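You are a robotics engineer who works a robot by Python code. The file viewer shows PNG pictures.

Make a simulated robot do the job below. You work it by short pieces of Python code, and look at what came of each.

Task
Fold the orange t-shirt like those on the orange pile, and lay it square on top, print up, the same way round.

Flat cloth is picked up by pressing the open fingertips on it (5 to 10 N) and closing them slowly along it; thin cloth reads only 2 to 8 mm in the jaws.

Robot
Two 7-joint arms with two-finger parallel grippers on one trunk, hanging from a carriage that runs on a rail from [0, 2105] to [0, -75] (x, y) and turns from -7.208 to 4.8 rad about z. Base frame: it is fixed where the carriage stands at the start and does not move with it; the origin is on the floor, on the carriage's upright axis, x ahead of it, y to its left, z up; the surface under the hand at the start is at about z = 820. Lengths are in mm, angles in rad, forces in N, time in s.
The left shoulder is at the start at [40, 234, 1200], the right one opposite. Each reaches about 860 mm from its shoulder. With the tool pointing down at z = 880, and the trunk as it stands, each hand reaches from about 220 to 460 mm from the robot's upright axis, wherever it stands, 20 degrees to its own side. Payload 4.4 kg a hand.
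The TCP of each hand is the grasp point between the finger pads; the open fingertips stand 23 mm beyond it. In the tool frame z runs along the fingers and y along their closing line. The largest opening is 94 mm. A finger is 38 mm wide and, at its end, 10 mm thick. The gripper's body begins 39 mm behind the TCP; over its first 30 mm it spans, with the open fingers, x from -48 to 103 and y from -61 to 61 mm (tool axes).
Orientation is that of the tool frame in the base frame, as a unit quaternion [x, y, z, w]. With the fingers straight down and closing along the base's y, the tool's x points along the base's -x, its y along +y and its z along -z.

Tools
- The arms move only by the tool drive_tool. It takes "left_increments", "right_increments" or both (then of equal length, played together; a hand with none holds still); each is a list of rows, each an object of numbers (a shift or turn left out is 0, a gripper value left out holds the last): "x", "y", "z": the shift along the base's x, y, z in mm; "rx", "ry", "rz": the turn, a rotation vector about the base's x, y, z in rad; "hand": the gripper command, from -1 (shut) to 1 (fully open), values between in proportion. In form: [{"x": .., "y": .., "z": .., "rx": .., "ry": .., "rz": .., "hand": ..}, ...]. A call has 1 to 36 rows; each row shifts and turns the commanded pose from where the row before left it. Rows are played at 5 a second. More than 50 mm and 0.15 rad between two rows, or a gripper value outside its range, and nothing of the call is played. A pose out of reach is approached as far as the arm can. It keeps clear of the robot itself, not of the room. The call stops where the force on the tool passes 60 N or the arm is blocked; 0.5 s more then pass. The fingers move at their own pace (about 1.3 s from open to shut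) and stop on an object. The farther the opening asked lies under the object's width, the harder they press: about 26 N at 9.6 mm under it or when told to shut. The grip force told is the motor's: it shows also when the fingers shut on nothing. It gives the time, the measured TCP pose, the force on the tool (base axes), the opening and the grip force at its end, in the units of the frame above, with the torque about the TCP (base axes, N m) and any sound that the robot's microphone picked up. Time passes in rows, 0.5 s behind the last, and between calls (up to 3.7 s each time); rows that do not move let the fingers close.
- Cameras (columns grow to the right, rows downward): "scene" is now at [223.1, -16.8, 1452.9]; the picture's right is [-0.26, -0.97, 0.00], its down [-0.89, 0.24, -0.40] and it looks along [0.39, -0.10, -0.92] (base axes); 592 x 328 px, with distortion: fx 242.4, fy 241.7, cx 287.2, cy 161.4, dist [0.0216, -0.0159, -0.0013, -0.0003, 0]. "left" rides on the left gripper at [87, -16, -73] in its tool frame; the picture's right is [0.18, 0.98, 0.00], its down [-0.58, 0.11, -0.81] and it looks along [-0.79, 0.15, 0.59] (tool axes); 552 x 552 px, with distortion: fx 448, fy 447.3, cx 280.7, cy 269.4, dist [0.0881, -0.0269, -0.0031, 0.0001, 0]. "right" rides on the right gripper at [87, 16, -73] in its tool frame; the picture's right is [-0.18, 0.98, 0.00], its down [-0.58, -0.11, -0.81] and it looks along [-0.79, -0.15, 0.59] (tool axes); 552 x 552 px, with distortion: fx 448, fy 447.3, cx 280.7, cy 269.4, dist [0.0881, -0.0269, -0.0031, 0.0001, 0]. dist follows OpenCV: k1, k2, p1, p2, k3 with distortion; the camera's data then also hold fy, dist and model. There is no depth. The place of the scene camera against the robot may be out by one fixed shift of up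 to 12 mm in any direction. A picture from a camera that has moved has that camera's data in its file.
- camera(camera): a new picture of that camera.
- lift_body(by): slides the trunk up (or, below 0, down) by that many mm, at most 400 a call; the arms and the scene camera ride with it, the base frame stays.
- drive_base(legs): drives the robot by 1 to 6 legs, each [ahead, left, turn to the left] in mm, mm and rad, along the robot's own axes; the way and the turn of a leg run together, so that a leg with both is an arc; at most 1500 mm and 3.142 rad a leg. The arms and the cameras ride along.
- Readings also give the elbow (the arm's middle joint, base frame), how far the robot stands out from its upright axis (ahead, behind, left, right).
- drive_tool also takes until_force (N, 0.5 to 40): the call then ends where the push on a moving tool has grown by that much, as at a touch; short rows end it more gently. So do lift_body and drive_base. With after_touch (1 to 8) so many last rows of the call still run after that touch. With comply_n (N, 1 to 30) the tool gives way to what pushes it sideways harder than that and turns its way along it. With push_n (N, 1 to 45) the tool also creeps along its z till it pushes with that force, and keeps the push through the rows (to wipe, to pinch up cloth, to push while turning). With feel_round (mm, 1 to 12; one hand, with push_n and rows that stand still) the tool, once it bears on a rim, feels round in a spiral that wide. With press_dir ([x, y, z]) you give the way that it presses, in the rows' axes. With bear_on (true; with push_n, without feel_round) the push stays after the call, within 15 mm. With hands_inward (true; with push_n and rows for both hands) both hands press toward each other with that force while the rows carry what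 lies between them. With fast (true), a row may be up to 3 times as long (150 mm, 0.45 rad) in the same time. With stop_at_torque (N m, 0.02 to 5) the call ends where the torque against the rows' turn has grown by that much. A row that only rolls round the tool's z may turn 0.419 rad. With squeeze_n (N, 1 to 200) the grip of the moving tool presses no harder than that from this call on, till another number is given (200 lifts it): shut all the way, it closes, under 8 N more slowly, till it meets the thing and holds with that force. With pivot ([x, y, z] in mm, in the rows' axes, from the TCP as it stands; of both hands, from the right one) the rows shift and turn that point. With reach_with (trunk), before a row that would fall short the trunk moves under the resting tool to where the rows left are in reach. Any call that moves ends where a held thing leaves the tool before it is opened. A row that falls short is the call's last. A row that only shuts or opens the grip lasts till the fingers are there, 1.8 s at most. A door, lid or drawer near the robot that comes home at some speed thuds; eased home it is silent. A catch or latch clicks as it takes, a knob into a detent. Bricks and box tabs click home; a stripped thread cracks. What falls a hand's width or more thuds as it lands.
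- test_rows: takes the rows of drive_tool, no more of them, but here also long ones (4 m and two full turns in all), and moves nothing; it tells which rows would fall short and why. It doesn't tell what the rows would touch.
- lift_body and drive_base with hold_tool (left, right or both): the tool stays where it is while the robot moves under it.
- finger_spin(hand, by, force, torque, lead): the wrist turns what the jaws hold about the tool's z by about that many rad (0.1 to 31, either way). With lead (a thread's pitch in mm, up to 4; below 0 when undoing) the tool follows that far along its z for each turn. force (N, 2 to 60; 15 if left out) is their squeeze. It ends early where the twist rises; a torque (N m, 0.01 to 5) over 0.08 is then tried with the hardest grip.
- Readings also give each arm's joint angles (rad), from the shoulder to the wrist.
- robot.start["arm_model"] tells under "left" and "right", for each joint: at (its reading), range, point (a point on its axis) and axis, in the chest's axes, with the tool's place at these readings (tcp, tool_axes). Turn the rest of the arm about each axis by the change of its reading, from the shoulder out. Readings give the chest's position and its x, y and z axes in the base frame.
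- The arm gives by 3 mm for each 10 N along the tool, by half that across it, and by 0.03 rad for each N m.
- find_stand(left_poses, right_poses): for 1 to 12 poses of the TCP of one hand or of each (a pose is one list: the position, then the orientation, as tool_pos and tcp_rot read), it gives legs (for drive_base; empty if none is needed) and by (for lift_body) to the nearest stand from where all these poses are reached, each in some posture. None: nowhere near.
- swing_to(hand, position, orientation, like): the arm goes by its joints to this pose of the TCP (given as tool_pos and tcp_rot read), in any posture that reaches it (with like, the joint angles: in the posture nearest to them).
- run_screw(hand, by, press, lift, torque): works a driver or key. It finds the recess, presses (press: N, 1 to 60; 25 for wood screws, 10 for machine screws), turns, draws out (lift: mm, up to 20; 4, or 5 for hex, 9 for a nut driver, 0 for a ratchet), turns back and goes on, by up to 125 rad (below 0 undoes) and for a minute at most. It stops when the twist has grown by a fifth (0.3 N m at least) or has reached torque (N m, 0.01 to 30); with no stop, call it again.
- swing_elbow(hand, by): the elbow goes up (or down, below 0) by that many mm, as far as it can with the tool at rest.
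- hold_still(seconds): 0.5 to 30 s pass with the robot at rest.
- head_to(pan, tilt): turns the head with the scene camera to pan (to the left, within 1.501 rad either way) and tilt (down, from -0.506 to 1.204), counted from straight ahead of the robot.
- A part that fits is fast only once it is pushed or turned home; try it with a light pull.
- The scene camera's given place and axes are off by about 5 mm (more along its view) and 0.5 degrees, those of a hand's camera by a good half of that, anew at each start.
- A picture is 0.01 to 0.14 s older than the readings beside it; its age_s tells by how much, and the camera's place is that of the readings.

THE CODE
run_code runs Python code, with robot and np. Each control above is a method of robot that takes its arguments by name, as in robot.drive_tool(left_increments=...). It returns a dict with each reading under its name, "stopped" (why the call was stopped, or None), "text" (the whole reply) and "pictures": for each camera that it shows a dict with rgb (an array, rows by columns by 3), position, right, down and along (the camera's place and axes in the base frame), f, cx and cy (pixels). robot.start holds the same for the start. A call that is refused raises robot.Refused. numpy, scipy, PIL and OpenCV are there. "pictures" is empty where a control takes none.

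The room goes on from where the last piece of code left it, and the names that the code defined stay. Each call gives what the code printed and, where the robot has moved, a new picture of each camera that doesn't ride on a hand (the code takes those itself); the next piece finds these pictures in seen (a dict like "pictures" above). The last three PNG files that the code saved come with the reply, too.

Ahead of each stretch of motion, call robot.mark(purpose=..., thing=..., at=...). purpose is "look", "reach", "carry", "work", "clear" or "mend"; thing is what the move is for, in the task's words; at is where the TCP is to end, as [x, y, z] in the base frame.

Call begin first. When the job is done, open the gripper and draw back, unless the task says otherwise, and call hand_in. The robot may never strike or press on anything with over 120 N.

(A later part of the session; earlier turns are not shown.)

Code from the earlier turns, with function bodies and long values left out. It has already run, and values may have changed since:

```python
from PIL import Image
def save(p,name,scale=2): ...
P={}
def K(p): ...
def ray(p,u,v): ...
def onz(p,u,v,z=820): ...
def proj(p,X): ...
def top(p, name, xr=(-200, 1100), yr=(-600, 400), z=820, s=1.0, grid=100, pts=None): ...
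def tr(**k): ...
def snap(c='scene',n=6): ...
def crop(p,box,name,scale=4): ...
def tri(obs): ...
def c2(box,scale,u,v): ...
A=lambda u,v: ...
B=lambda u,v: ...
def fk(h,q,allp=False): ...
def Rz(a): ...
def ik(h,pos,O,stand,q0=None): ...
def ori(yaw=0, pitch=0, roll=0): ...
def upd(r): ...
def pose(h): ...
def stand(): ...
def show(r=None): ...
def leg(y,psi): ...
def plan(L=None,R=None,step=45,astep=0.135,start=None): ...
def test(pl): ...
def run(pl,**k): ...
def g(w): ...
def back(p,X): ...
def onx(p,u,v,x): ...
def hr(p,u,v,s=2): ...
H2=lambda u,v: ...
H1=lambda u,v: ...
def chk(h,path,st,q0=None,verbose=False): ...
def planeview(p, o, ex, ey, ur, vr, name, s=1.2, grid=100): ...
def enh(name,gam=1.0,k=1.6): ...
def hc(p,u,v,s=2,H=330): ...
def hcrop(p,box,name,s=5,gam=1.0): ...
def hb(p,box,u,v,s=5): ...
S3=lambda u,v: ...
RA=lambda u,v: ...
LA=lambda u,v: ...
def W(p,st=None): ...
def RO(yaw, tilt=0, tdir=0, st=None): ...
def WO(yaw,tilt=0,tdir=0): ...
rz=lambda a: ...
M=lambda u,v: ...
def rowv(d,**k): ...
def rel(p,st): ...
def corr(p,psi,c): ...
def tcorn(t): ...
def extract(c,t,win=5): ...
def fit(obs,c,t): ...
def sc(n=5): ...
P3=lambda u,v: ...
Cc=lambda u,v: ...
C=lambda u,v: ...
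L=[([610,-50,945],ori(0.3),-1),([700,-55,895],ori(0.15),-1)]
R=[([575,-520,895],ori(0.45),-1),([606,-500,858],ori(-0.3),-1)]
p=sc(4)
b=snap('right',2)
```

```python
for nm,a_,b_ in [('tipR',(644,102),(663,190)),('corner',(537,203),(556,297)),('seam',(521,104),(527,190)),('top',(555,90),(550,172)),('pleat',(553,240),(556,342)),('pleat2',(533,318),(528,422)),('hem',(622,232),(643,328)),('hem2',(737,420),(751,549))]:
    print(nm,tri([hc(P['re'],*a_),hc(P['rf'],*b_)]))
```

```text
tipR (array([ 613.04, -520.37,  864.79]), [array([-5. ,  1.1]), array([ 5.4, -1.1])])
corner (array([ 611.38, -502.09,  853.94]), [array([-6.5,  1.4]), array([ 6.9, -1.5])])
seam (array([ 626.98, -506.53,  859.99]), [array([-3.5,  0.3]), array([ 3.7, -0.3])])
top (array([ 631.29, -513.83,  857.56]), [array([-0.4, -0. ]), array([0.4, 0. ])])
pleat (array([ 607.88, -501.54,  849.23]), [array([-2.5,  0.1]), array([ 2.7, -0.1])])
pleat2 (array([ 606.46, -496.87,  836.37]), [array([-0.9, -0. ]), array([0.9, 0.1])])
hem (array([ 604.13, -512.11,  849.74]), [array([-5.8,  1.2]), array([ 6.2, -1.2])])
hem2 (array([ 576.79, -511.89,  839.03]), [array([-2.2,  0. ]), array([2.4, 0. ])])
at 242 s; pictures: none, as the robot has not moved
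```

```python
pl=plan(R=[([629,-516,869],WO(-0.3,0.12,-0.3),g(40))],step=8)
if test(pl):
    run(pl)
    run({'right_increments':[{'hand':g(20)},{'hand':-1}]})
    robot.mark(purpose="work",thing="far side of the orange t-shirt",at=[335,-70,860])
    pl=plan(R=[([618,-540,885],WO(0.1,0.25,-0.3),-1)],L=[([670,-52,925],ori(0.2),-1)],step=10)
    if test(pl): run(pl)
    b=snap('right',2); Image.fromarray(b['rgb'][:330][::-1,::-1]).resize((1104,660),Image.BICUBIC).save('right.png')
    p=sc(4); top(p,'top.png',xr=(50,780),yr=(-590,160),z=825,s=1.3,grid=50)
```

```text
3 rows: every row is in reach
t 242.8 stopped None stand [ -57.7    -0.29 1199.2 ]
  left [699.8, -55.0, 894.2] [-0.075, 0.997, -0.003, 0.002] F [-0.9, -0.3, -0.1] w 3.1 gf 25.7 q [1.489, 0.398, -1.89, 1.0, 1.7, -1.227, 1.035]
  right [628.7, -516.2, 868.7] [0.149, 0.987, -0.01, 0.058] F [0.1, 0.3, 0.5] w 39.7 gf 0.1 q [1.34, 0.234, -1.646, 0.436, 1.562, -1.199, 0.223]
  > right joints allow a turn about the tool's z of: [2.793, -3.142]
t 249.0 stopped None stand [ -57.6    -0.29 1199.2 ]
  left [699.8, -55.0, 894.3] [-0.075, 0.997, -0.003, 0.002] F [-0.8, -0.2, 0.0] w 3.1 gf 25.3 q [1.489, 0.398, -1.89, 1.0, 1.7, -1.227, 1.035]
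  right [628.9, -516.0, 868.7] [0.149, 0.987, -0.01, 0.058] F [0.0, 0.7, 0.5] w 3.4 gf 11.2 q [1.34, 0.234, -1.646, 0.435, 1.564, -1.199, 0.222]
  > right joints allow a turn about the tool's z of: [2.793, -3.142]
5 rows: every row is in reach
t 250.5 stopped None stand [ -57.5    -0.29 1199.1 ]
  left [669.7, -51.8, 924.5] [-0.1, 0.995, -0.001, -0.001] F [-0.2, 1.0, 0.7] w 3.1 gf 25.1 q [1.574, 0.475, -1.932, 1.215, 1.707, -1.236, 1.21]
  right [617.8, -539.6, 884.9] [-0.052, 0.991, -0.043, 0.119] F [0.4, 1.2, 0.7] w 3.4 gf 11.3 q [1.368, 0.436, -1.67, 0.787, 1.468, -1.075, 0.0]
  > left joints allow a turn about the tool's z of: [4.189, -1.745]
  > right joints allow a turn about the tool's z of: [2.967, -2.967]
at 251 s; pictures: scene, right.png, top.png
```

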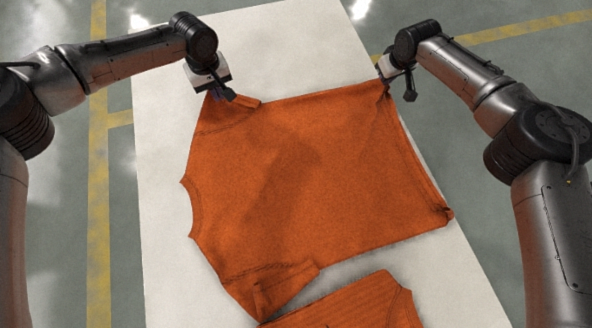

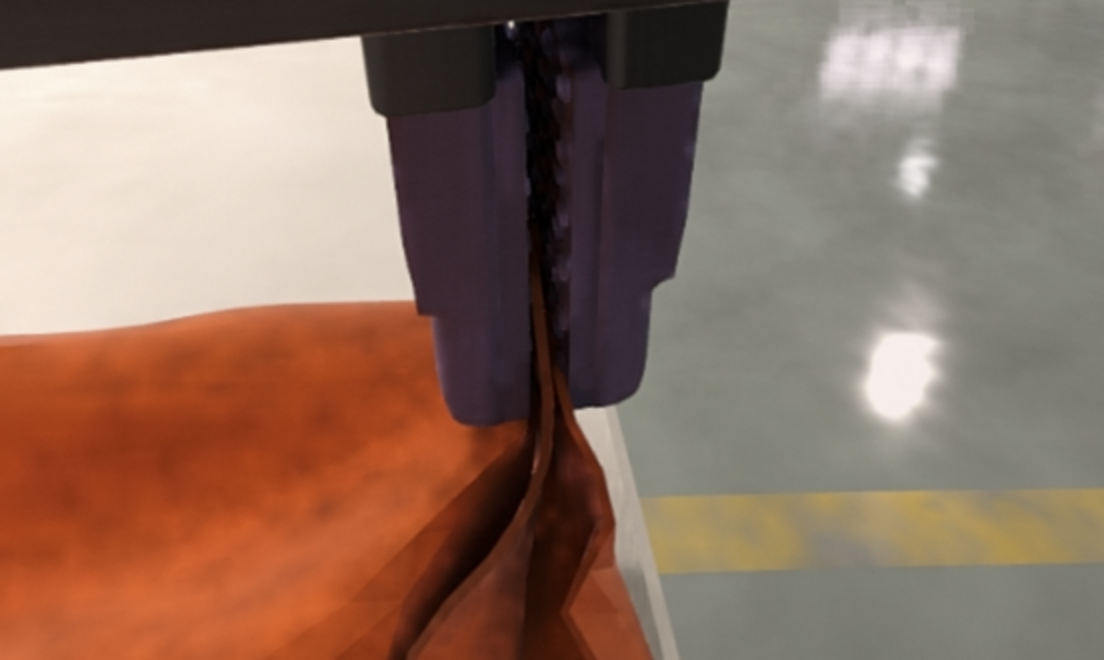

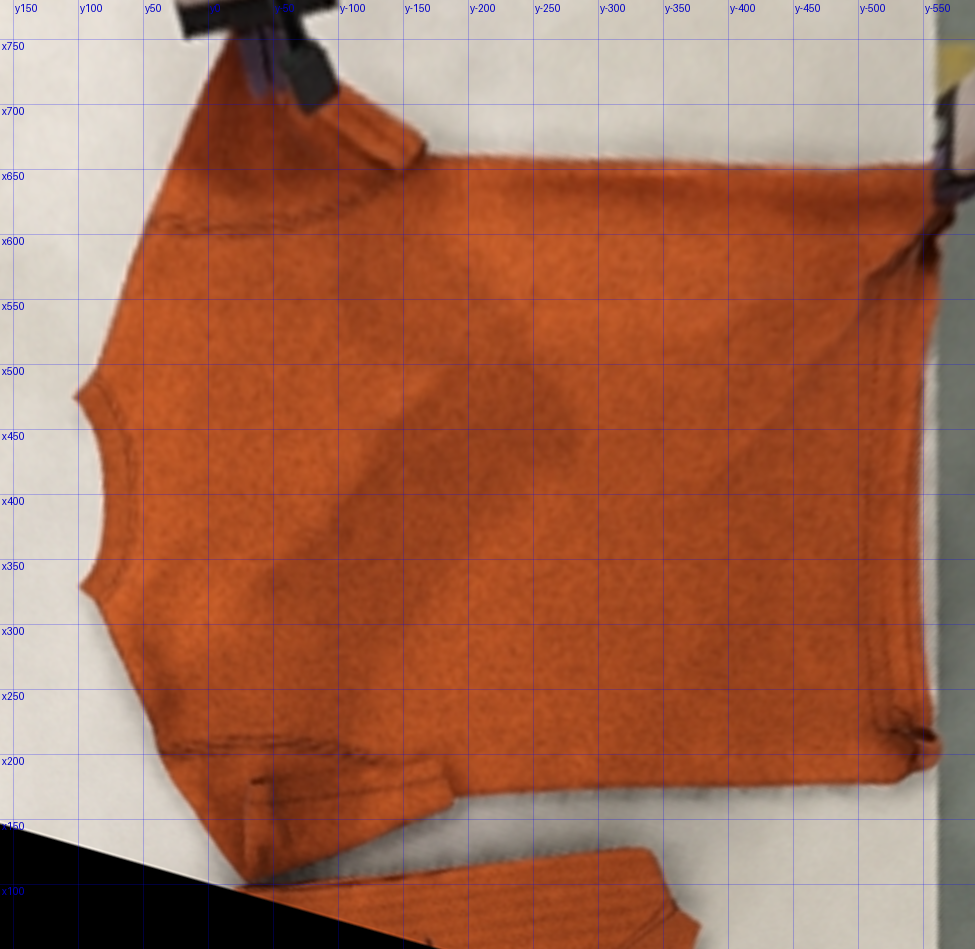

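```python
L=[([610,-52,965],ori(0.3),-1),([535,-58,980],ori(0.45),-1),([430,-66,950],ori(0.65),-1),([352,-70,885],ori(0.77),-1)]
R=[([590,-543,910],WO(0.5,0.18,-0.3),-1),([548,-545,920],WO(0.9,0.08,-0.3),-1),([500,-548,903],ori(1.25),-1),([470,-550,872],ori(1.5),-1)]
pl=plan(L=L,R=R,step=25,astep=0.12)
if test(pl): run(pl)
p=sc(4); top(p,'top.png',xr=(50,780),yr=(-590,160),z=828,s=1.3,grid=50)
b=snap('right',2); Image.fromarray(b['rgb'][:330][::-1,::-1]).resize((1104,660),Image.BICUBIC).save('right.png')
```

```text
18 rows: every row is in reach
t 255.3 stopped None stand [ -57.7    -0.29 1198.8 ]
  left [351.9, -70.7, 885.4] [-0.376, 0.927, 0.001, 0.0] F [-0.2, -1.2, -0.4] w 3.1 gf 24.7 q [1.557, 0.487, -2.068, 2.231, 1.236, -1.189, 2.876]
  right [470.5, -550.9, 872.4] [-0.681, 0.732, 0.0, 0.0] F [-0.2, 1.4, 1.3] w 3.4 gf 10.7 q [1.407, 0.789, -1.782, 1.353, 1.525, -1.225, -1.21]
  > left joints allow a turn about the tool's z of: [6.109, -0.175]
  > right joints allow a turn about the tool's z of: [4.189, -1.745]
at 255 s; pictures: scene, top.png, right.png
```

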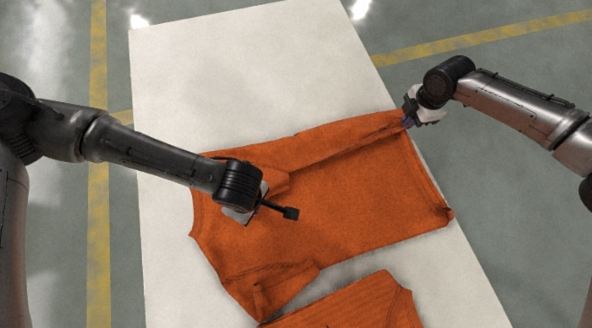

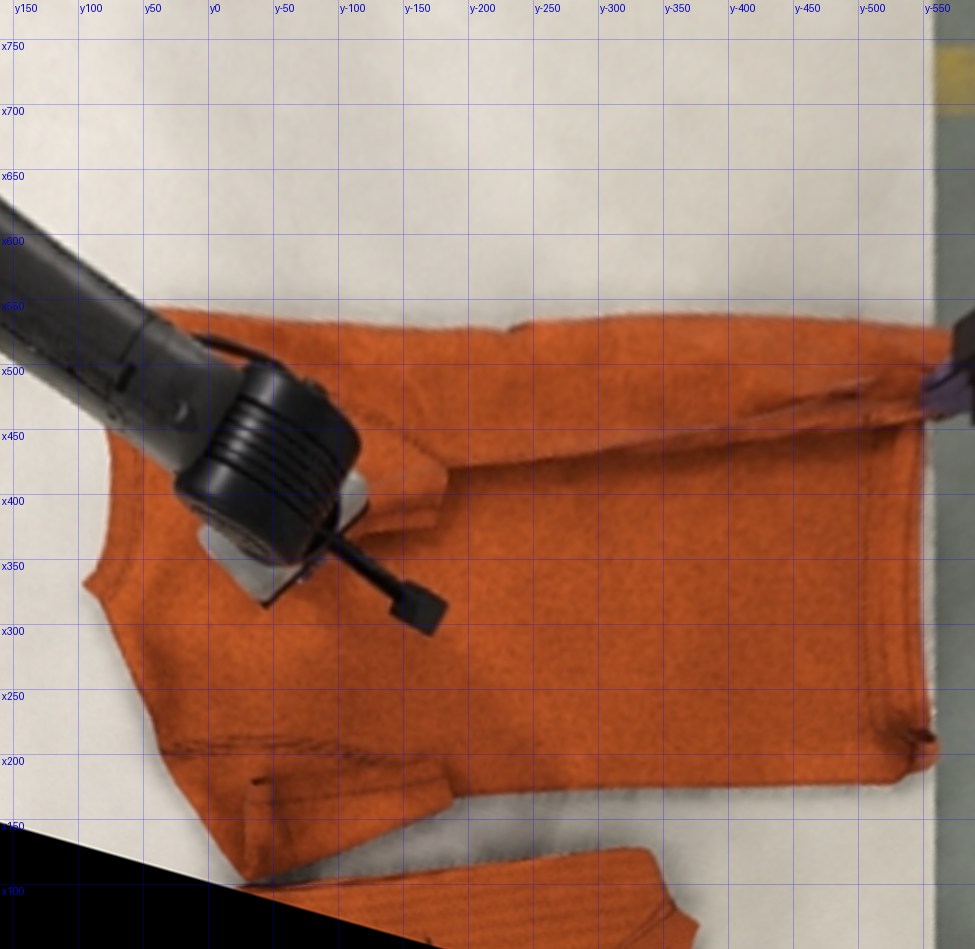

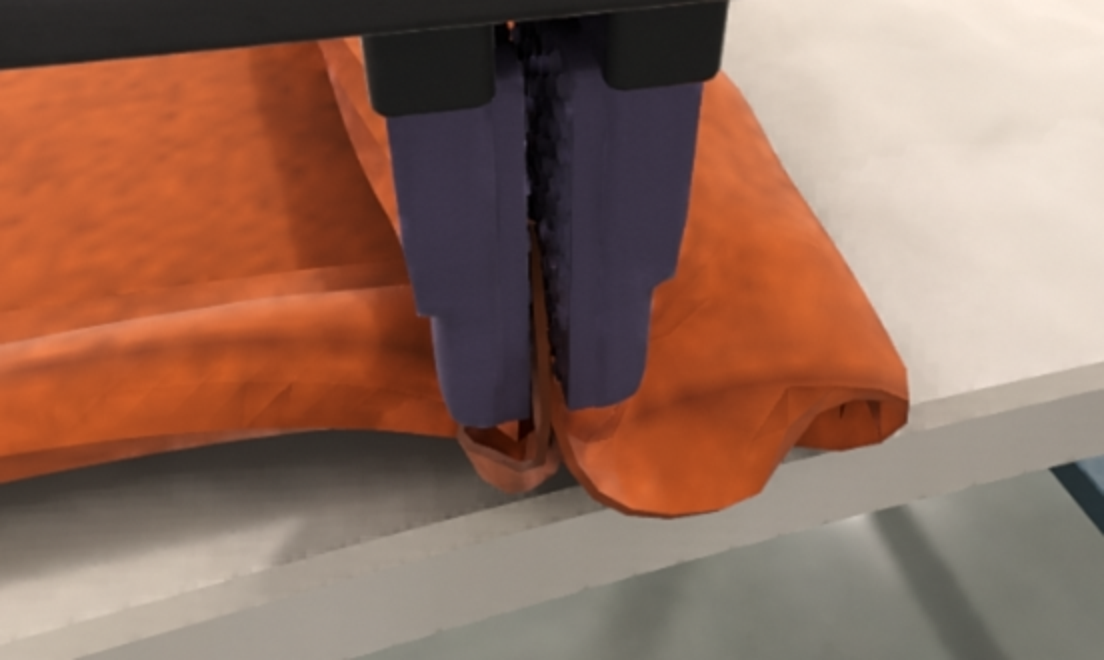

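```python
L=[([430,-62,965],ori(0.65),-1),([510,-55,985],ori(0.5),-1),([440,-58,945],ori(0.6),-1),([380,-60,878],ori(0.68),-1)]
R=[([500,-548,900],ori(1.4),-1),([535,-547,912],ori(1.3),-1),([505,-548,893],ori(1.4),-1),([480,-549,866],ori(1.5),-1)]
pl=plan(L=L,R=R,step=30,astep=0.12)
if test(pl): run(pl)
p=sc(4); top(p,'top.png',xr=(50,780),yr=(-590,160),z=828,s=1.3,grid=50)
b=snap('left',2); Image.fromarray(b['rgb'][:330][::-1,::-1]).resize((1104,660),Image.BICUBIC).save('left.png')
```

```text
13 rows: every row is in reach
t 258.6 stopped None stand [ -57.6    -0.29 1199.6 ]
  left [379.9, -59.8, 878.1] [-0.334, 0.943, -0.001, 0.001] F [0.0, -0.9, 0.3] w 3.1 gf 25.3 q [1.548, 0.545, -2.072, 2.176, 1.241, -1.168, 2.681]
  right [480.2, -548.1, 866.5] [-0.681, 0.732, 0.0, -0.001] F [0.7, 0.2, 0.9] w 3.4 gf 11.2 q [1.395, 0.754, -1.778, 1.304, 1.529, -1.222, -1.222]
  > left joints allow a turn about the tool's z of: [5.76, -0.349]
  > right joints allow a turn about the tool's z of: [4.189, -1.745]
at 259 s; pictures: scene, top.png, left.png
```

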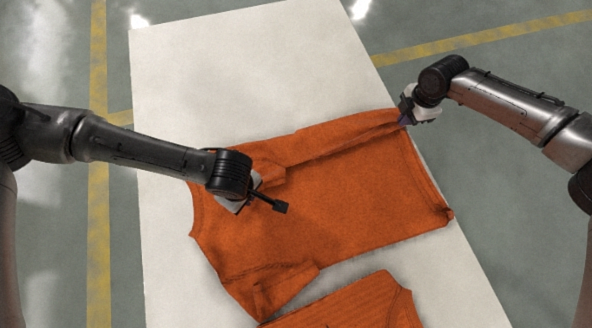

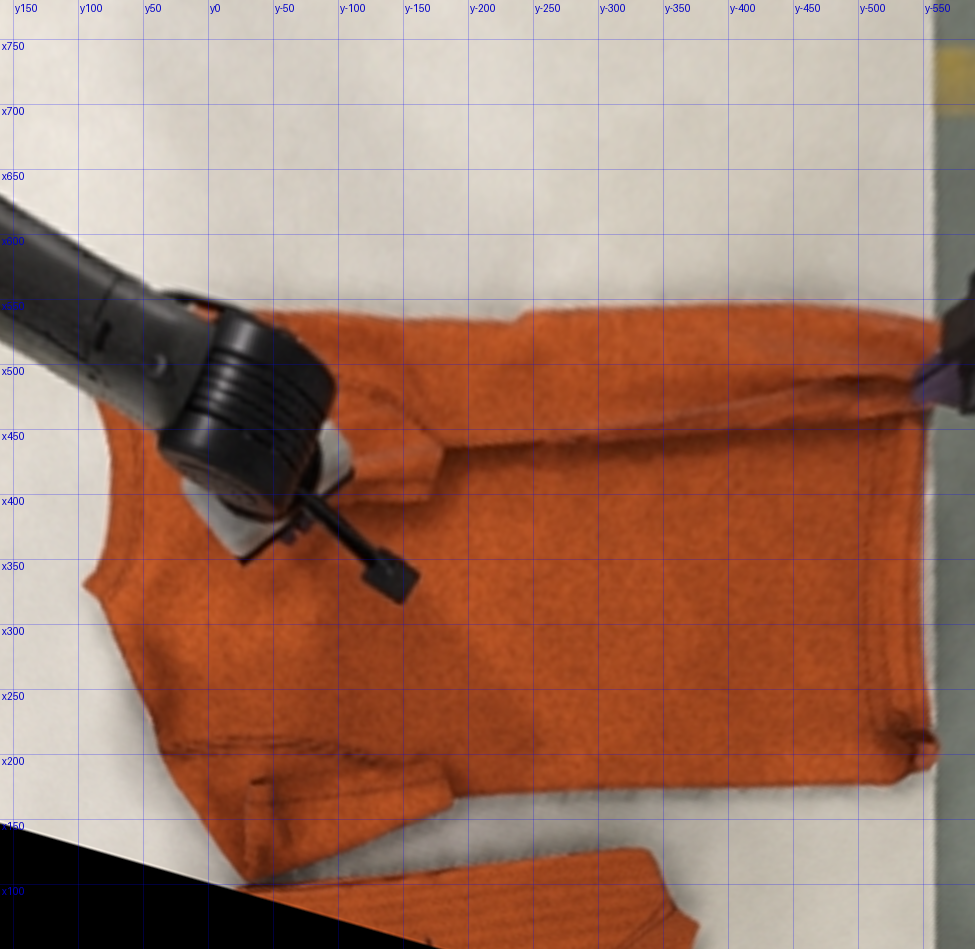

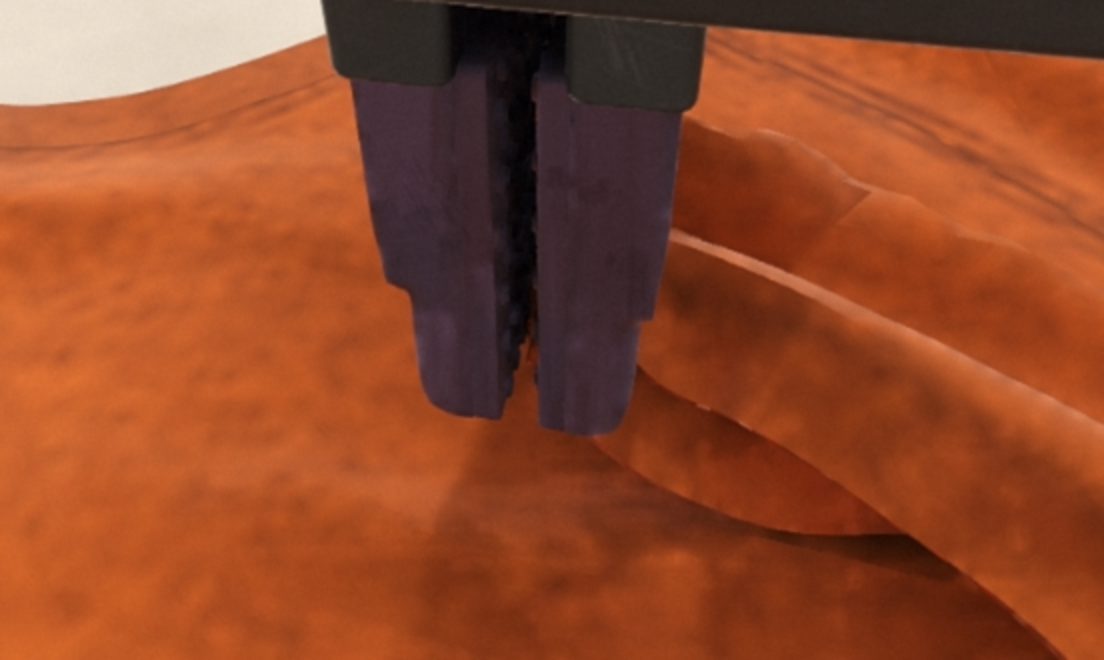

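```python
run(plan(L=[([370,-63,856],ori(0.68),-1)],R=[([470,-549,856],ori(1.5),-1)],step=12))
robot.mark(purpose="clear",thing="far side of the orange t-shirt",at=[360,-70,950])
run(plan(L=[(None,None,g(30),2),([362,-70,890],None,g(40)),([370,-40,1000],ori(-0.3),g(42))],R=[(None,None,g(30),2),([468,-556,890],None,g(40)),([400,-560,980],ori(1.5),g(45))],step=35))
for st in [(-57,-0.29,1199),(60,-0.6,1199),(120,-0.75,1199),(150,-0.9,1199)]:
    print(st,rel([180,-36,0],st),rel([370,-550,0],st),round(chk('left',[([240,-36,905],ori(-3.14)),([180,-36,850],ori(-3.14)),([440,-65,860],ori(-3.9))],st,q0=np.array([1.5,.5,-2,2.2,1.2,-1.2,-.7]))),round(chk('right',[([205,-548,850],ori(1.57)),([365,-550,856],ori(1.57))],st)))
```

```text
t 259.9 stopped None stand [ -57.7    -0.29 1198.7 ]
  left [371.0, -63.2, 856.1] [-0.333, 0.943, 0.001, -0.003] F [-0.4, -0.1, 0.8] w 3.1 gf 25.6 q [1.51, 0.515, -2.098, 2.157, 1.199, -1.145, 2.709]
  right [470.4, -549.1, 856.7] [-0.681, 0.732, 0.0, -0.001] F [1.7, -0.1, 1.8] w 3.4 gf 11.4 q [1.381, 0.777, -1.784, 1.333, 1.515, -1.204, -1.21]
  > left joints allow a turn about the tool's z of: [5.934, -0.349]
  > right joints allow a turn about the tool's z of: [4.189, -1.745]
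t 263.5 stopped None stand [ -57.7    -0.29 1197.3 ]
  left [369.6, -39.0, 1000.9] [0.15, 0.989, 0.001, 0.001] F [-0.8, -0.6, -0.5] w 42.2 gf 0.0 q [1.855, 0.63, -2.005, 2.356, 1.548, -1.227, 1.674]
  right [399.6, -560.5, 978.5] [-0.681, 0.733, 0.0, 0.0] F [2.5, 0.8, 0.2] w 45.4 gf 0.0 q [1.592, 1.035, -1.759, 1.709, 1.557, -1.4, -1.119]
  > left joints allow a turn about the tool's z of: [4.538, -1.222]
  > right joints allow a turn about the tool's z of: [4.014, -1.745]
(-57, -0.29, 1199) [166.  72.   0.] [ 496. -367.    0.] 23 0
(60, -0.6, 1199) [203.  22.   0.] [ 650. -295.    0.] 0 0
(120, -0.75, 1199) [238.   9.   0.] [ 727. -238.    0.] 0 5
(150, -0.9, 1199) [258.  25.   0.] [ 778. -145.    0.] 0 66
at 263 s; pictures: scene
```

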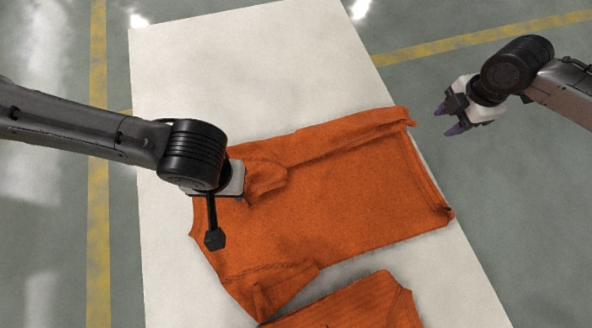

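```python
robot.mark(purpose="reach",thing="near sleeve and hem corner of the orange t-shirt",at=[178,-36,851])
upd(robot.drive_base(legs=[leg(75,-0.63)])); show()
p=sc(5); P['k3']=p; top(p,'top.png',xr=(50,650),yr=(-600,160),z=828,s=1.4,grid=50)
pl=plan(L=[([300,-30,970],ori(-1.9),g(42)),([232,-36,908],ori(-3.1),g(42))],R=[([200,-610,950],ori(1.4),g(48)),([197,-592,905],ori(1.5),g(48))])
if test(pl):
    run(pl)
    a=snap('left',3); b=snap('right',3); P['lg']=a;P['rg']=b
    Image.fromarray(a['rgb'][:330][::-1,::-1]).resize((1104,660),Image.BICUBIC).save('left.png')
    Image.fromarray(b['rgb'][:330][::-1,::-1]).resize((1104,660),Image.BICUBIC).save('right.png')
```

```text
t 265.6 stopped None stand [  74.9    -0.63 1197.3 ]
  left [354.6, -30.7, 1000.3] [0.313, 0.95, 0.001, 0.001] F [-0.7, -0.9, 0.1] w 42.2 gf 0.1 q [1.854, 0.628, -2.005, 2.356, 1.546, -1.227, 1.677]
  right [209.7, -531.9, 978.4] [-0.548, 0.837, 0.0, 0.0] F [0.6, -0.6, 0.7] w 45.4 gf 0.1 q [1.592, 1.035, -1.759, 1.707, 1.559, -1.401, -1.119]
19 rows: every row is in reach
t 269.8 stopped None stand [  75.     -0.63 1197.5 ]
  left [230.9, -35.7, 908.5] [1.0, 0.019, -0.001, -0.002] F [-0.2, 1.5, 0.5] w 42.2 gf 0.0 q [1.716, 0.194, -2.187, 2.417, 1.208, -1.08, -0.202]
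  right [197.3, -592.3, 905.6] [-0.682, 0.731, -0.001, -0.001] F [1.1, -0.2, 0.9] w 48.3 gf 0.1 q [1.447, 1.011, -1.759, 1.475, 1.529, -1.272, -1.658]
  > left joints allow a turn about the tool's z of: [3.316, -3.665]
  > right joints allow a turn about the tool's z of: [4.538, -1.222]
at 270 s; pictures: scene, top.png, left.png, right.png
```

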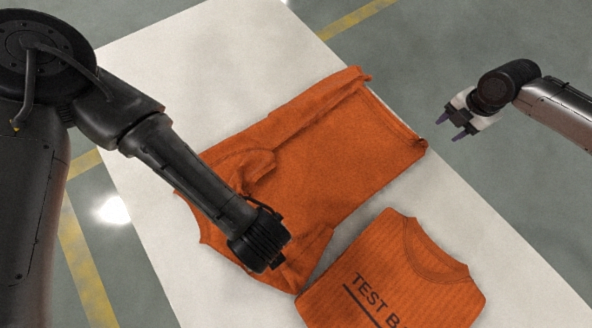

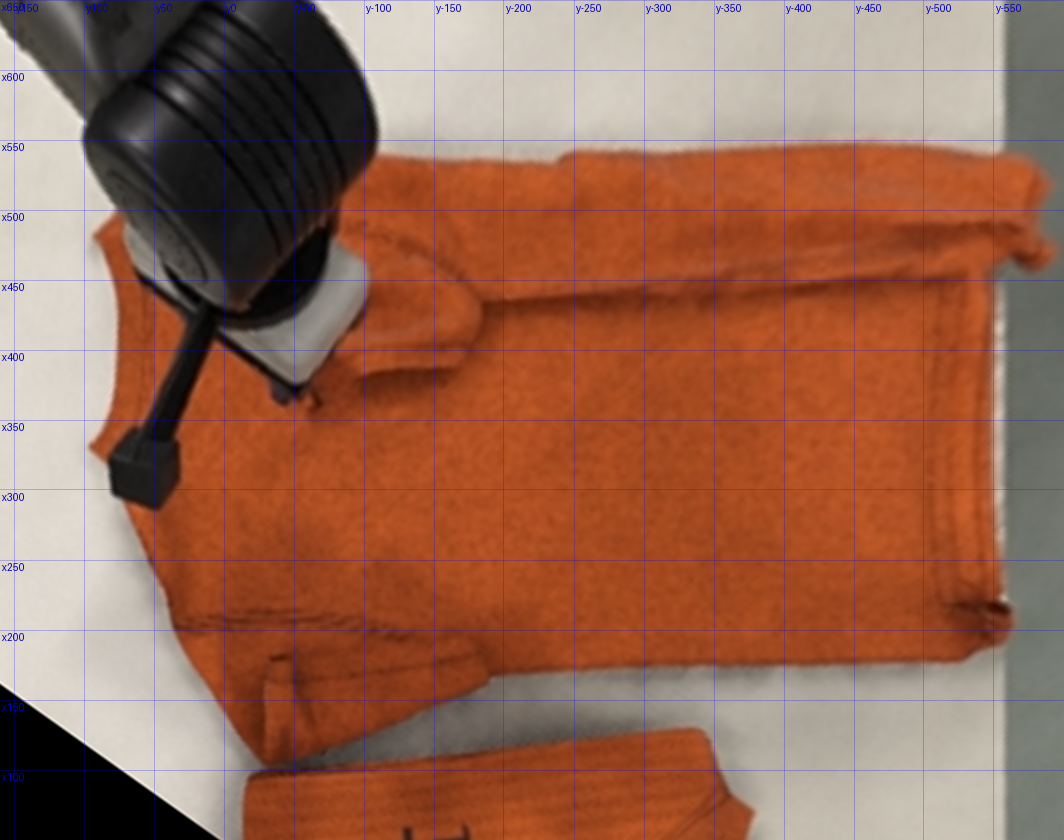

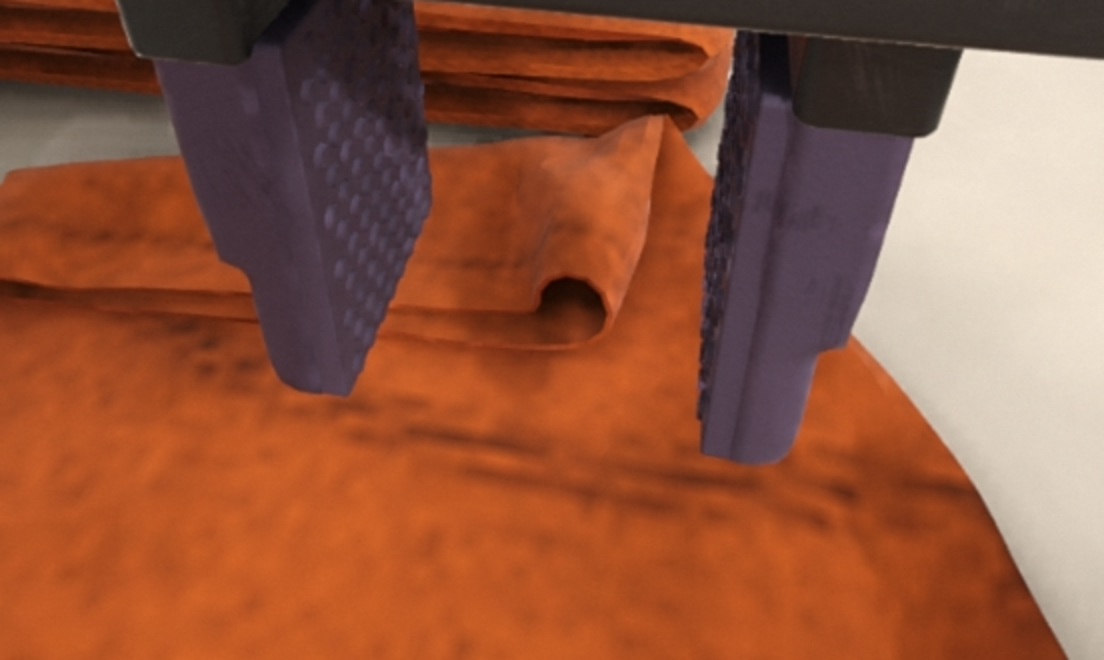

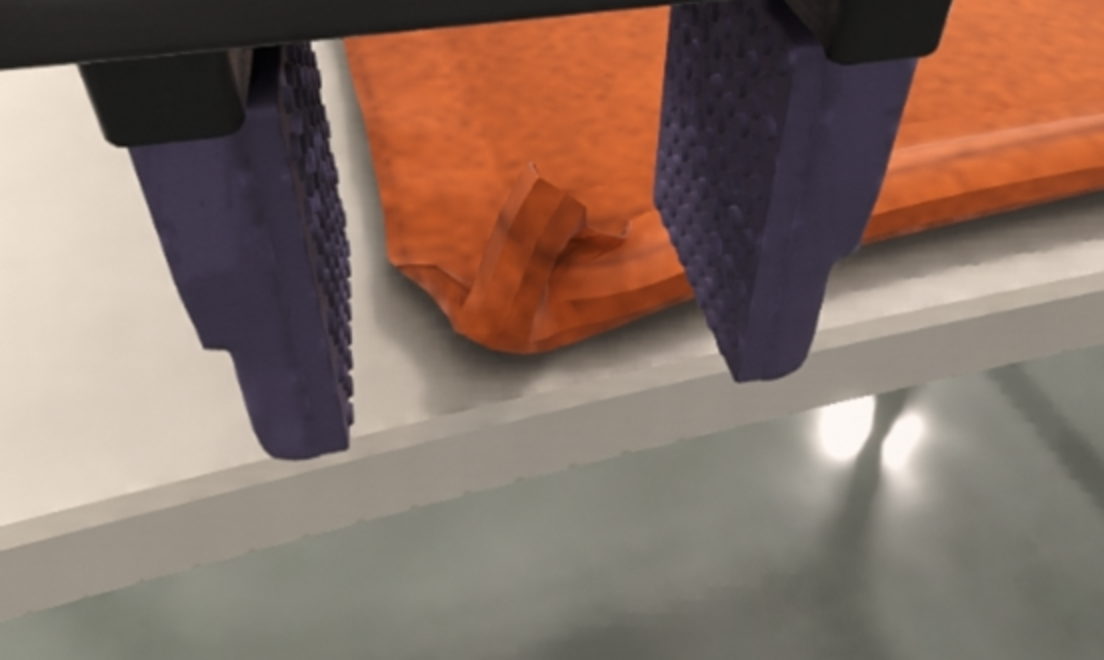

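```python
print([onz(*hc(P['lg'],570,278),z).round(1) for z in (835,840)],onz(*hc(P['lg'],560,349),825).round(1),onz(*hc(P['lg'],610,318),831).round(1),onz(*hc(P['lg'],537,310),828).round(1))
print([onz(*hc(P['rg'],533,165),z).round(1) for z in (835,845,855)])
run(plan(L=[([182,-37,880],ori(-3.12),g(40))],R=[([203,-545,892],ori(1.35),g(44))],step=20))
a=snap('left',2); b=snap('right',3); P['lh']=a;P['rh']=b
Image.fromarray(a['rgb'][:330][::-1,::-1]).resize((1104,660),Image.BICUBIC).save('left.png')
Image.fromarray(b['rgb'][:330][::-1,::-1]).resize((1104,660),Image.BICUBIC).save('right.png')
```

```text
[array([178.9, -41.3, 835. ]), array([183.6, -40.5, 840. ])] [190.5 -41.  825. ] [184.7 -31.2 831. ] [183.5 -47.8 828. ]
[array([ 217.3, -506.4,  835. ]), array([ 214.3, -518.3,  845. ]), array([ 211.4, -530.2,  855. ])]
t 270.8 stopped None stand [  74.9    -0.63 1198.3 ]
  left [182.2, -37.2, 879.4] [1.0, 0.014, 0.0, 0.004] F [-0.5, -0.2, 0.0] w 39.3 gf 0.0 q [1.593, 0.051, -2.192, 2.391, 1.094, -1.147, -0.04]
  right [202.6, -543.8, 892.1] [-0.625, 0.78, -0.001, 0.002] F [1.1, 0.9, 0.5] w 44.3 gf 0.0 q [1.433, 1.011, -1.782, 1.618, 1.478, -1.243, -1.354]
  > left joints allow a turn about the tool's z of: [3.491, -3.491]
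  > right joints allow a turn about the tool's z of: [4.363, -1.571]
at 271 s; pictures: scene, left.png, right.png
```

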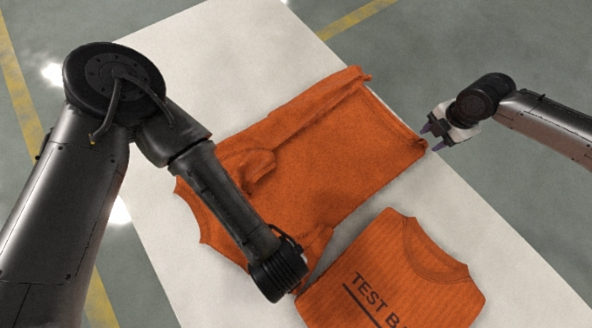

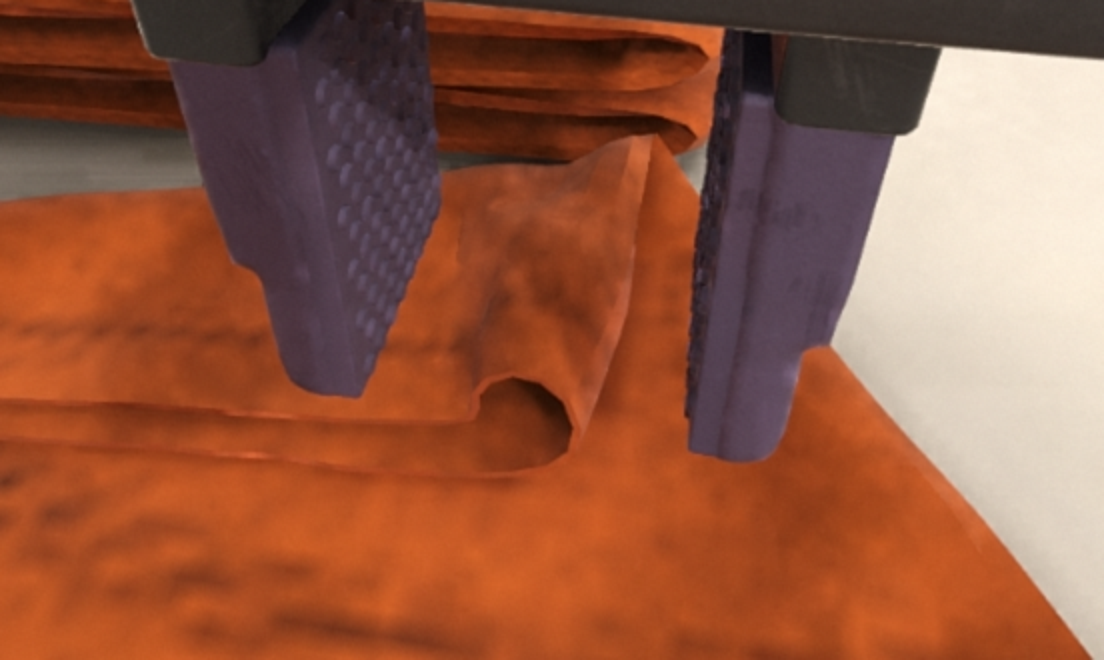

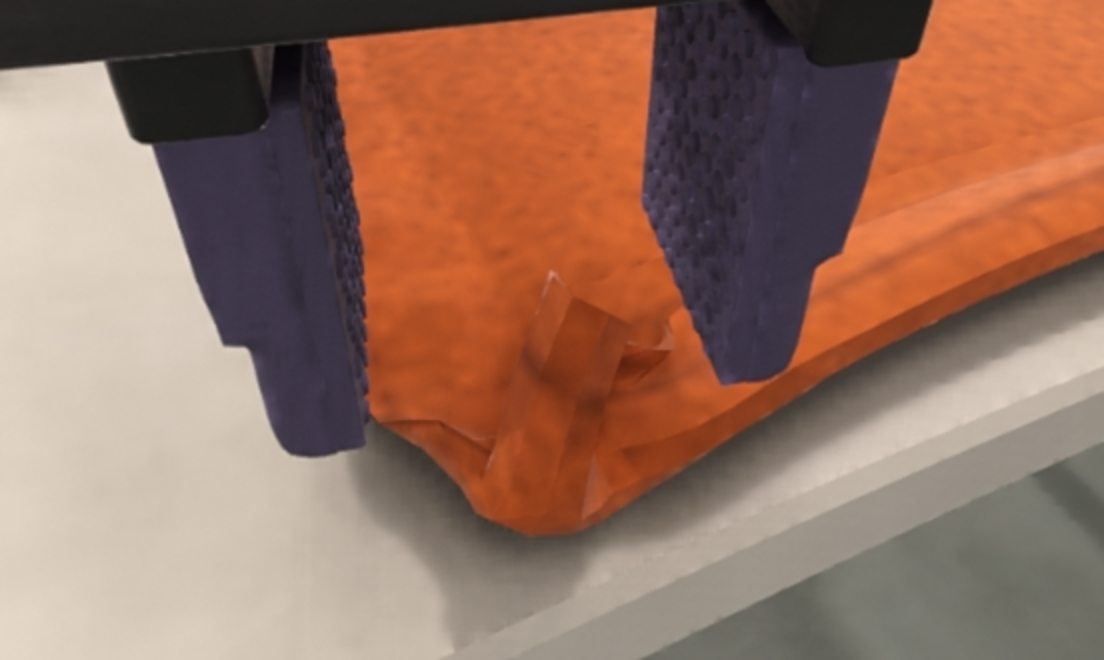

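```python
for nm,a_,b_ in [('tip',(533,164),(552,271)),('tipR',(586,208),(630,322)),('base',(465,303),(487,470)),('low',(525,354),(545,536)),('seam',(396,266),(375,418)),('h',(627,236),(672,348))]:
    print(nm,tri([hc(P['rg'],*a_),hc(P['rh'],*b_)]))
for nm,a_,b_ in [('top',(570,278),(515,376)),('side',(610,320),(575,433)),('in',(537,310),(472,418)),('fold',(665,116),(655,135))]:
    print(nm,tri([hc(P['lg'],*a_),hc(P['lh'],*b_)]))
```

```text
tip (array([ 213.96, -521.2 ,  848.13]), [array([-0.7,  0.7]), array([ 0.8, -1.1])])
tipR (array([ 223.2 , -533.76,  843.6 ]), [array([-1. ,  1.1]), array([ 1.1, -1.7])])
base (array([ 193.68, -540.27,  827.53]), [array([-1.2,  0.8]), array([ 1.5, -1.5])])
low (array([ 204.11, -545.18,  811.13]), [array([ 2.9, -1.7]), array([-3.5,  2.9])])
seam (array([ 180.2 , -515.69,  817.97]), [array([-0.5,  0.2]), array([ 0.6, -0.5])])
h (array([ 233.91, -532.31,  830.7 ]), [array([-0.4,  0.5]), array([ 0.5, -0.7])])
top (array([189.1 , -39.94, 846.06]), [array([0.9, 0.6]), array([-1.3, -0.8])])
side (array([188.89, -31.07, 835.25]), [array([0.8, 0.3]), array([-1.2, -0.4])])
in (array([190.06, -46.66, 835.77]), [array([0.7, 0.6]), array([-1.1, -0.7])])
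fold (array([121.29, -27.26, 841.46]), [array([0.2, 0.1]), array([-0.2, -0.1])])
at 271 s; pictures: none, as the robot has not moved
```

```python
run(plan(L=[([180,-37,851.5],None,g(38))],R=[([208,-536,857],ori(1.15),g(40))],step=12))
run({'left_increments':[{'y':-2,'hand':g(24)},{'y':-1,'hand':g(12)},{'hand':-1}],'right_increments':[{'hand':g(26)},{'hand':g(12)},{'hand':-1}]})
robot.mark(purpose="work",thing="near side of the orange t-shirt",at=[432,-70,868])
run(plan(L=[([172,-45,905],ori(-3.25),-1)],R=[([198,-560,882],ori(0.5),-1)],step=15,astep=0.14))
a=snap('left',1); b=snap('right',1)
Image.fromarray(np.hstack([a['rgb'][:330][::-1,::-1],b['rgb'][:330][::-1,::-1]])).resize((1656,495),Image.BICUBIC).save('hands.png')
p=sc(3); top(p,'top.png',xr=(50,650),yr=(-600,160),z=828,s=1.4,grid=50)
```

```text
t 272.7 stopped None stand [  75.     -0.63 1198.1 ]
  left [180.3, -36.1, 851.5] [1.0, 0.014, 0.0, 0.004] F [0.0, -0.5, 0.7] w 38.2 gf 0.0 q [1.532, 0.038, -2.243, 2.347, 1.028, -1.14, -0.035]
  right [208.8, -536.4, 856.8] [-0.543, 0.84, 0.002, -0.001] F [0.5, -0.2, 0.0] w 40.3 gf 0.0 q [1.389, 0.963, -1.819, 1.574, 1.459, -1.182, -1.136]
  > left joints allow a turn about the tool's z of: [3.491, -3.665]
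  > right joints allow a turn about the tool's z of: [4.189, -1.745]
t 278.4 stopped None stand [  74.9    -0.63 1198.1 ]
  left [180.9, -40.0, 851.5] [1.0, 0.014, 0.0, 0.004] F [-0.3, -0.3, 0.5] w 2.5 gf 26.0 q [1.534, 0.037, -2.239, 2.337, 1.037, -1.134, -0.045]
  right [208.8, -536.7, 856.9] [-0.543, 0.84, 0.002, -0.001] F [0.7, 0.1, 0.2] w 3.1 gf 6.1 q [1.389, 0.963, -1.817, 1.574, 1.459, -1.182, -1.136]
  > left joints allow a turn about the tool's z of: [3.491, -3.665]
  > right joints allow a turn about the tool's z of: [4.189, -1.745]
t 279.9 stopped None stand [  75.1    -0.63 1198.1 ]
  left [171.4, -44.5, 905.3] [0.998, -0.055, 0.001, -0.001] F [-0.4, -0.7, 0.8] w 2.5 gf 25.9 q [1.658, 0.009, -2.131, 2.405, 1.197, -1.138, -0.166]
  right [197.4, -559.9, 881.5] [-0.246, 0.969, 0.0, -0.003] F [1.5, 0.9, 0.1] w 3.1 gf 6.1 q [1.395, 1.011, -1.756, 1.559, 1.475, -1.243, -0.555]
  > left joints allow a turn about the tool's z of: [3.142, -3.491]
  > right joints allow a turn about the tool's z of: [3.491, -2.443]
at 280 s; pictures: scene, hands.png, top.png
```

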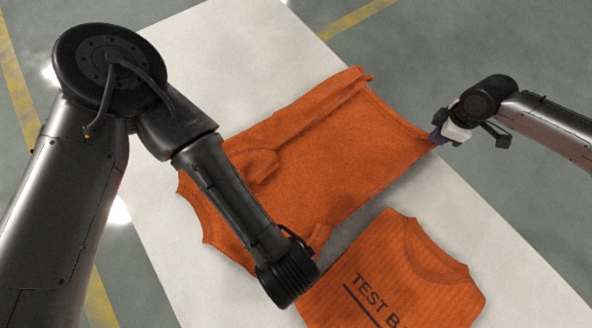

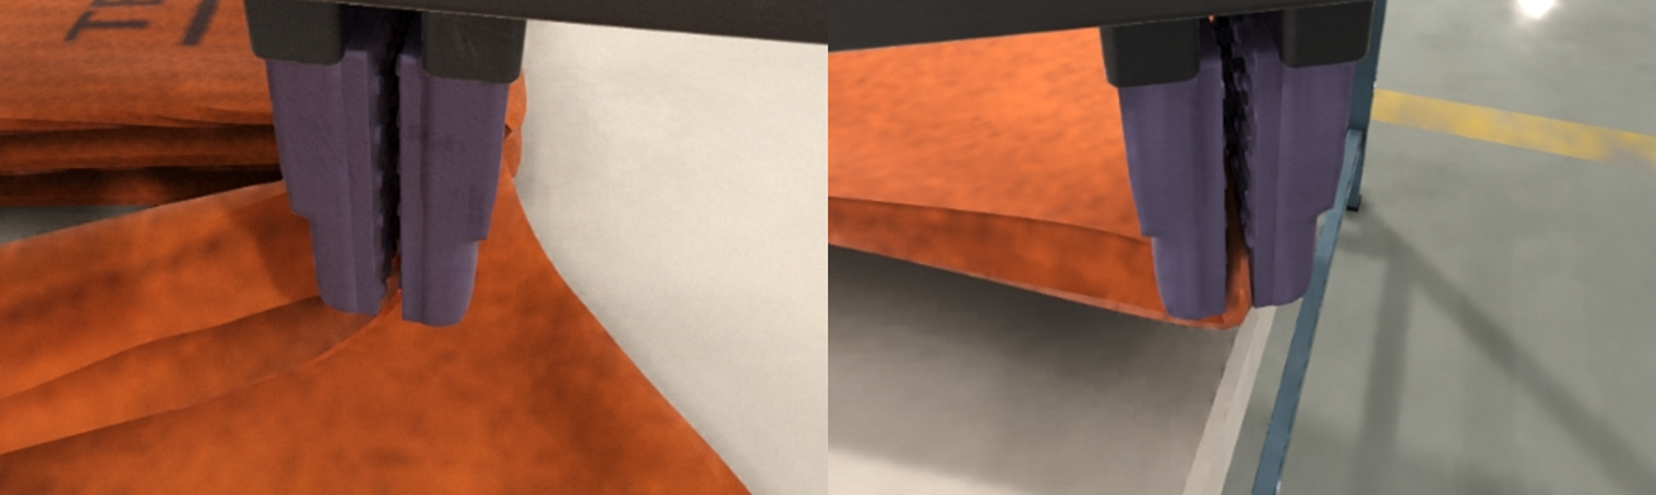

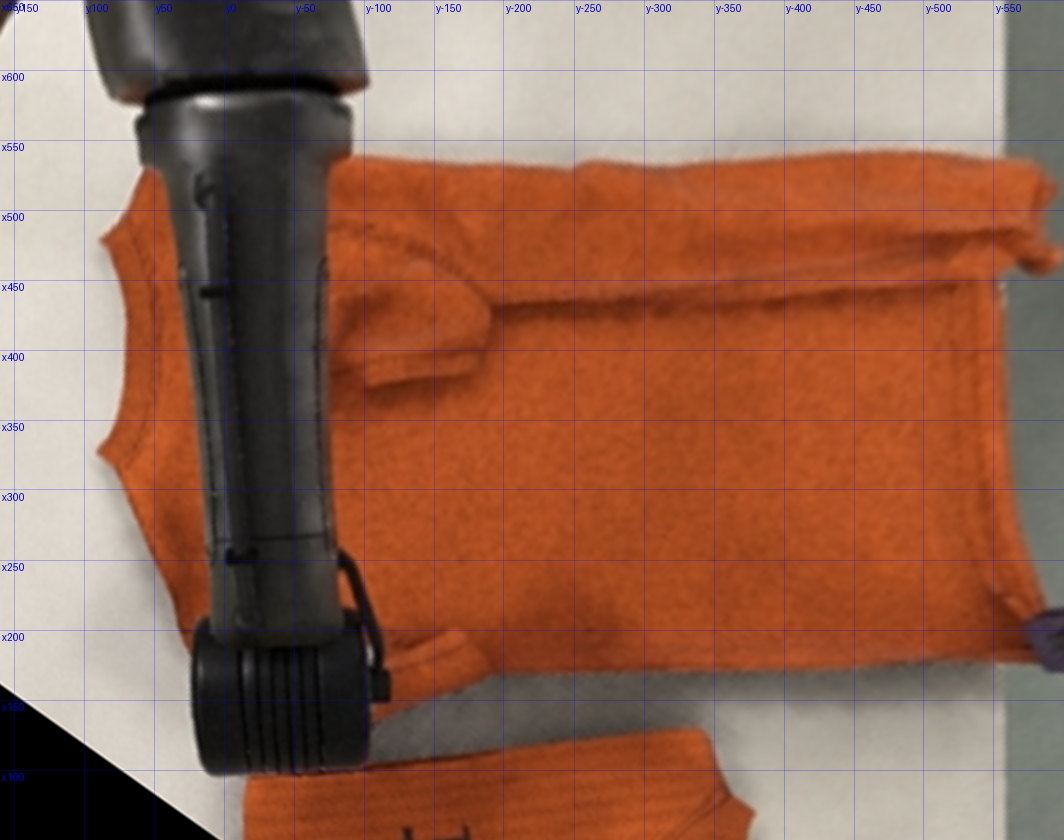

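```python
L=[([205,-56,965],ori(-3.4),-1),([275,-64,988],ori(-3.55),-1),([360,-68,960],ori(-3.7),-1),([425,-68,895],ori(-3.85),-1)]
R=[([228,-556,908],ori(-0.05),-1),([268,-555,916],ori(-0.55),-1),([305,-556,898],ori(-1.0),-1),([328,-558,872],ori(-1.3),-1)]
pl=plan(L=L,R=R,step=25,astep=0.12)
if test(pl): run(pl)
p=sc(4); top(p,'top.png',xr=(50,650),yr=(-620,140),z=828,s=1.4,grid=50)
a=snap('left',1); b=snap('right',1)
Image.fromarray(np.hstack([a['rgb'][:330][::-1,::-1],b['rgb'][:330][::-1,::-1]])).resize((1656,495),Image.BICUBIC).save('hands.png')
```

```text
18 rows: every row is in reach
t 284.2 stopped None stand [  74.9    -0.63 1197.2 ]
  left [424.8, -67.4, 894.6] [0.937, -0.349, -0.001, 0.0] F [-0.8, 0.1, 1.2] w 2.5 gf 26.0 q [1.737, 0.541, -2.217, 2.035, 1.442, -1.007, -1.735]
  right [327.8, -558.0, 872.1] [0.605, 0.796, -0.003, 0.004] F [1.1, 0.8, 0.1] w 3.1 gf 6.1 q [1.382, 0.651, -1.724, 1.134, 1.536, -1.26, 1.169]
  > left joints allow a turn about the tool's z of: [1.222, -4.712]
  > right joints allow a turn about the tool's z of: [1.745, -4.014]
at 284 s; pictures: scene, top.png, hands.png
```

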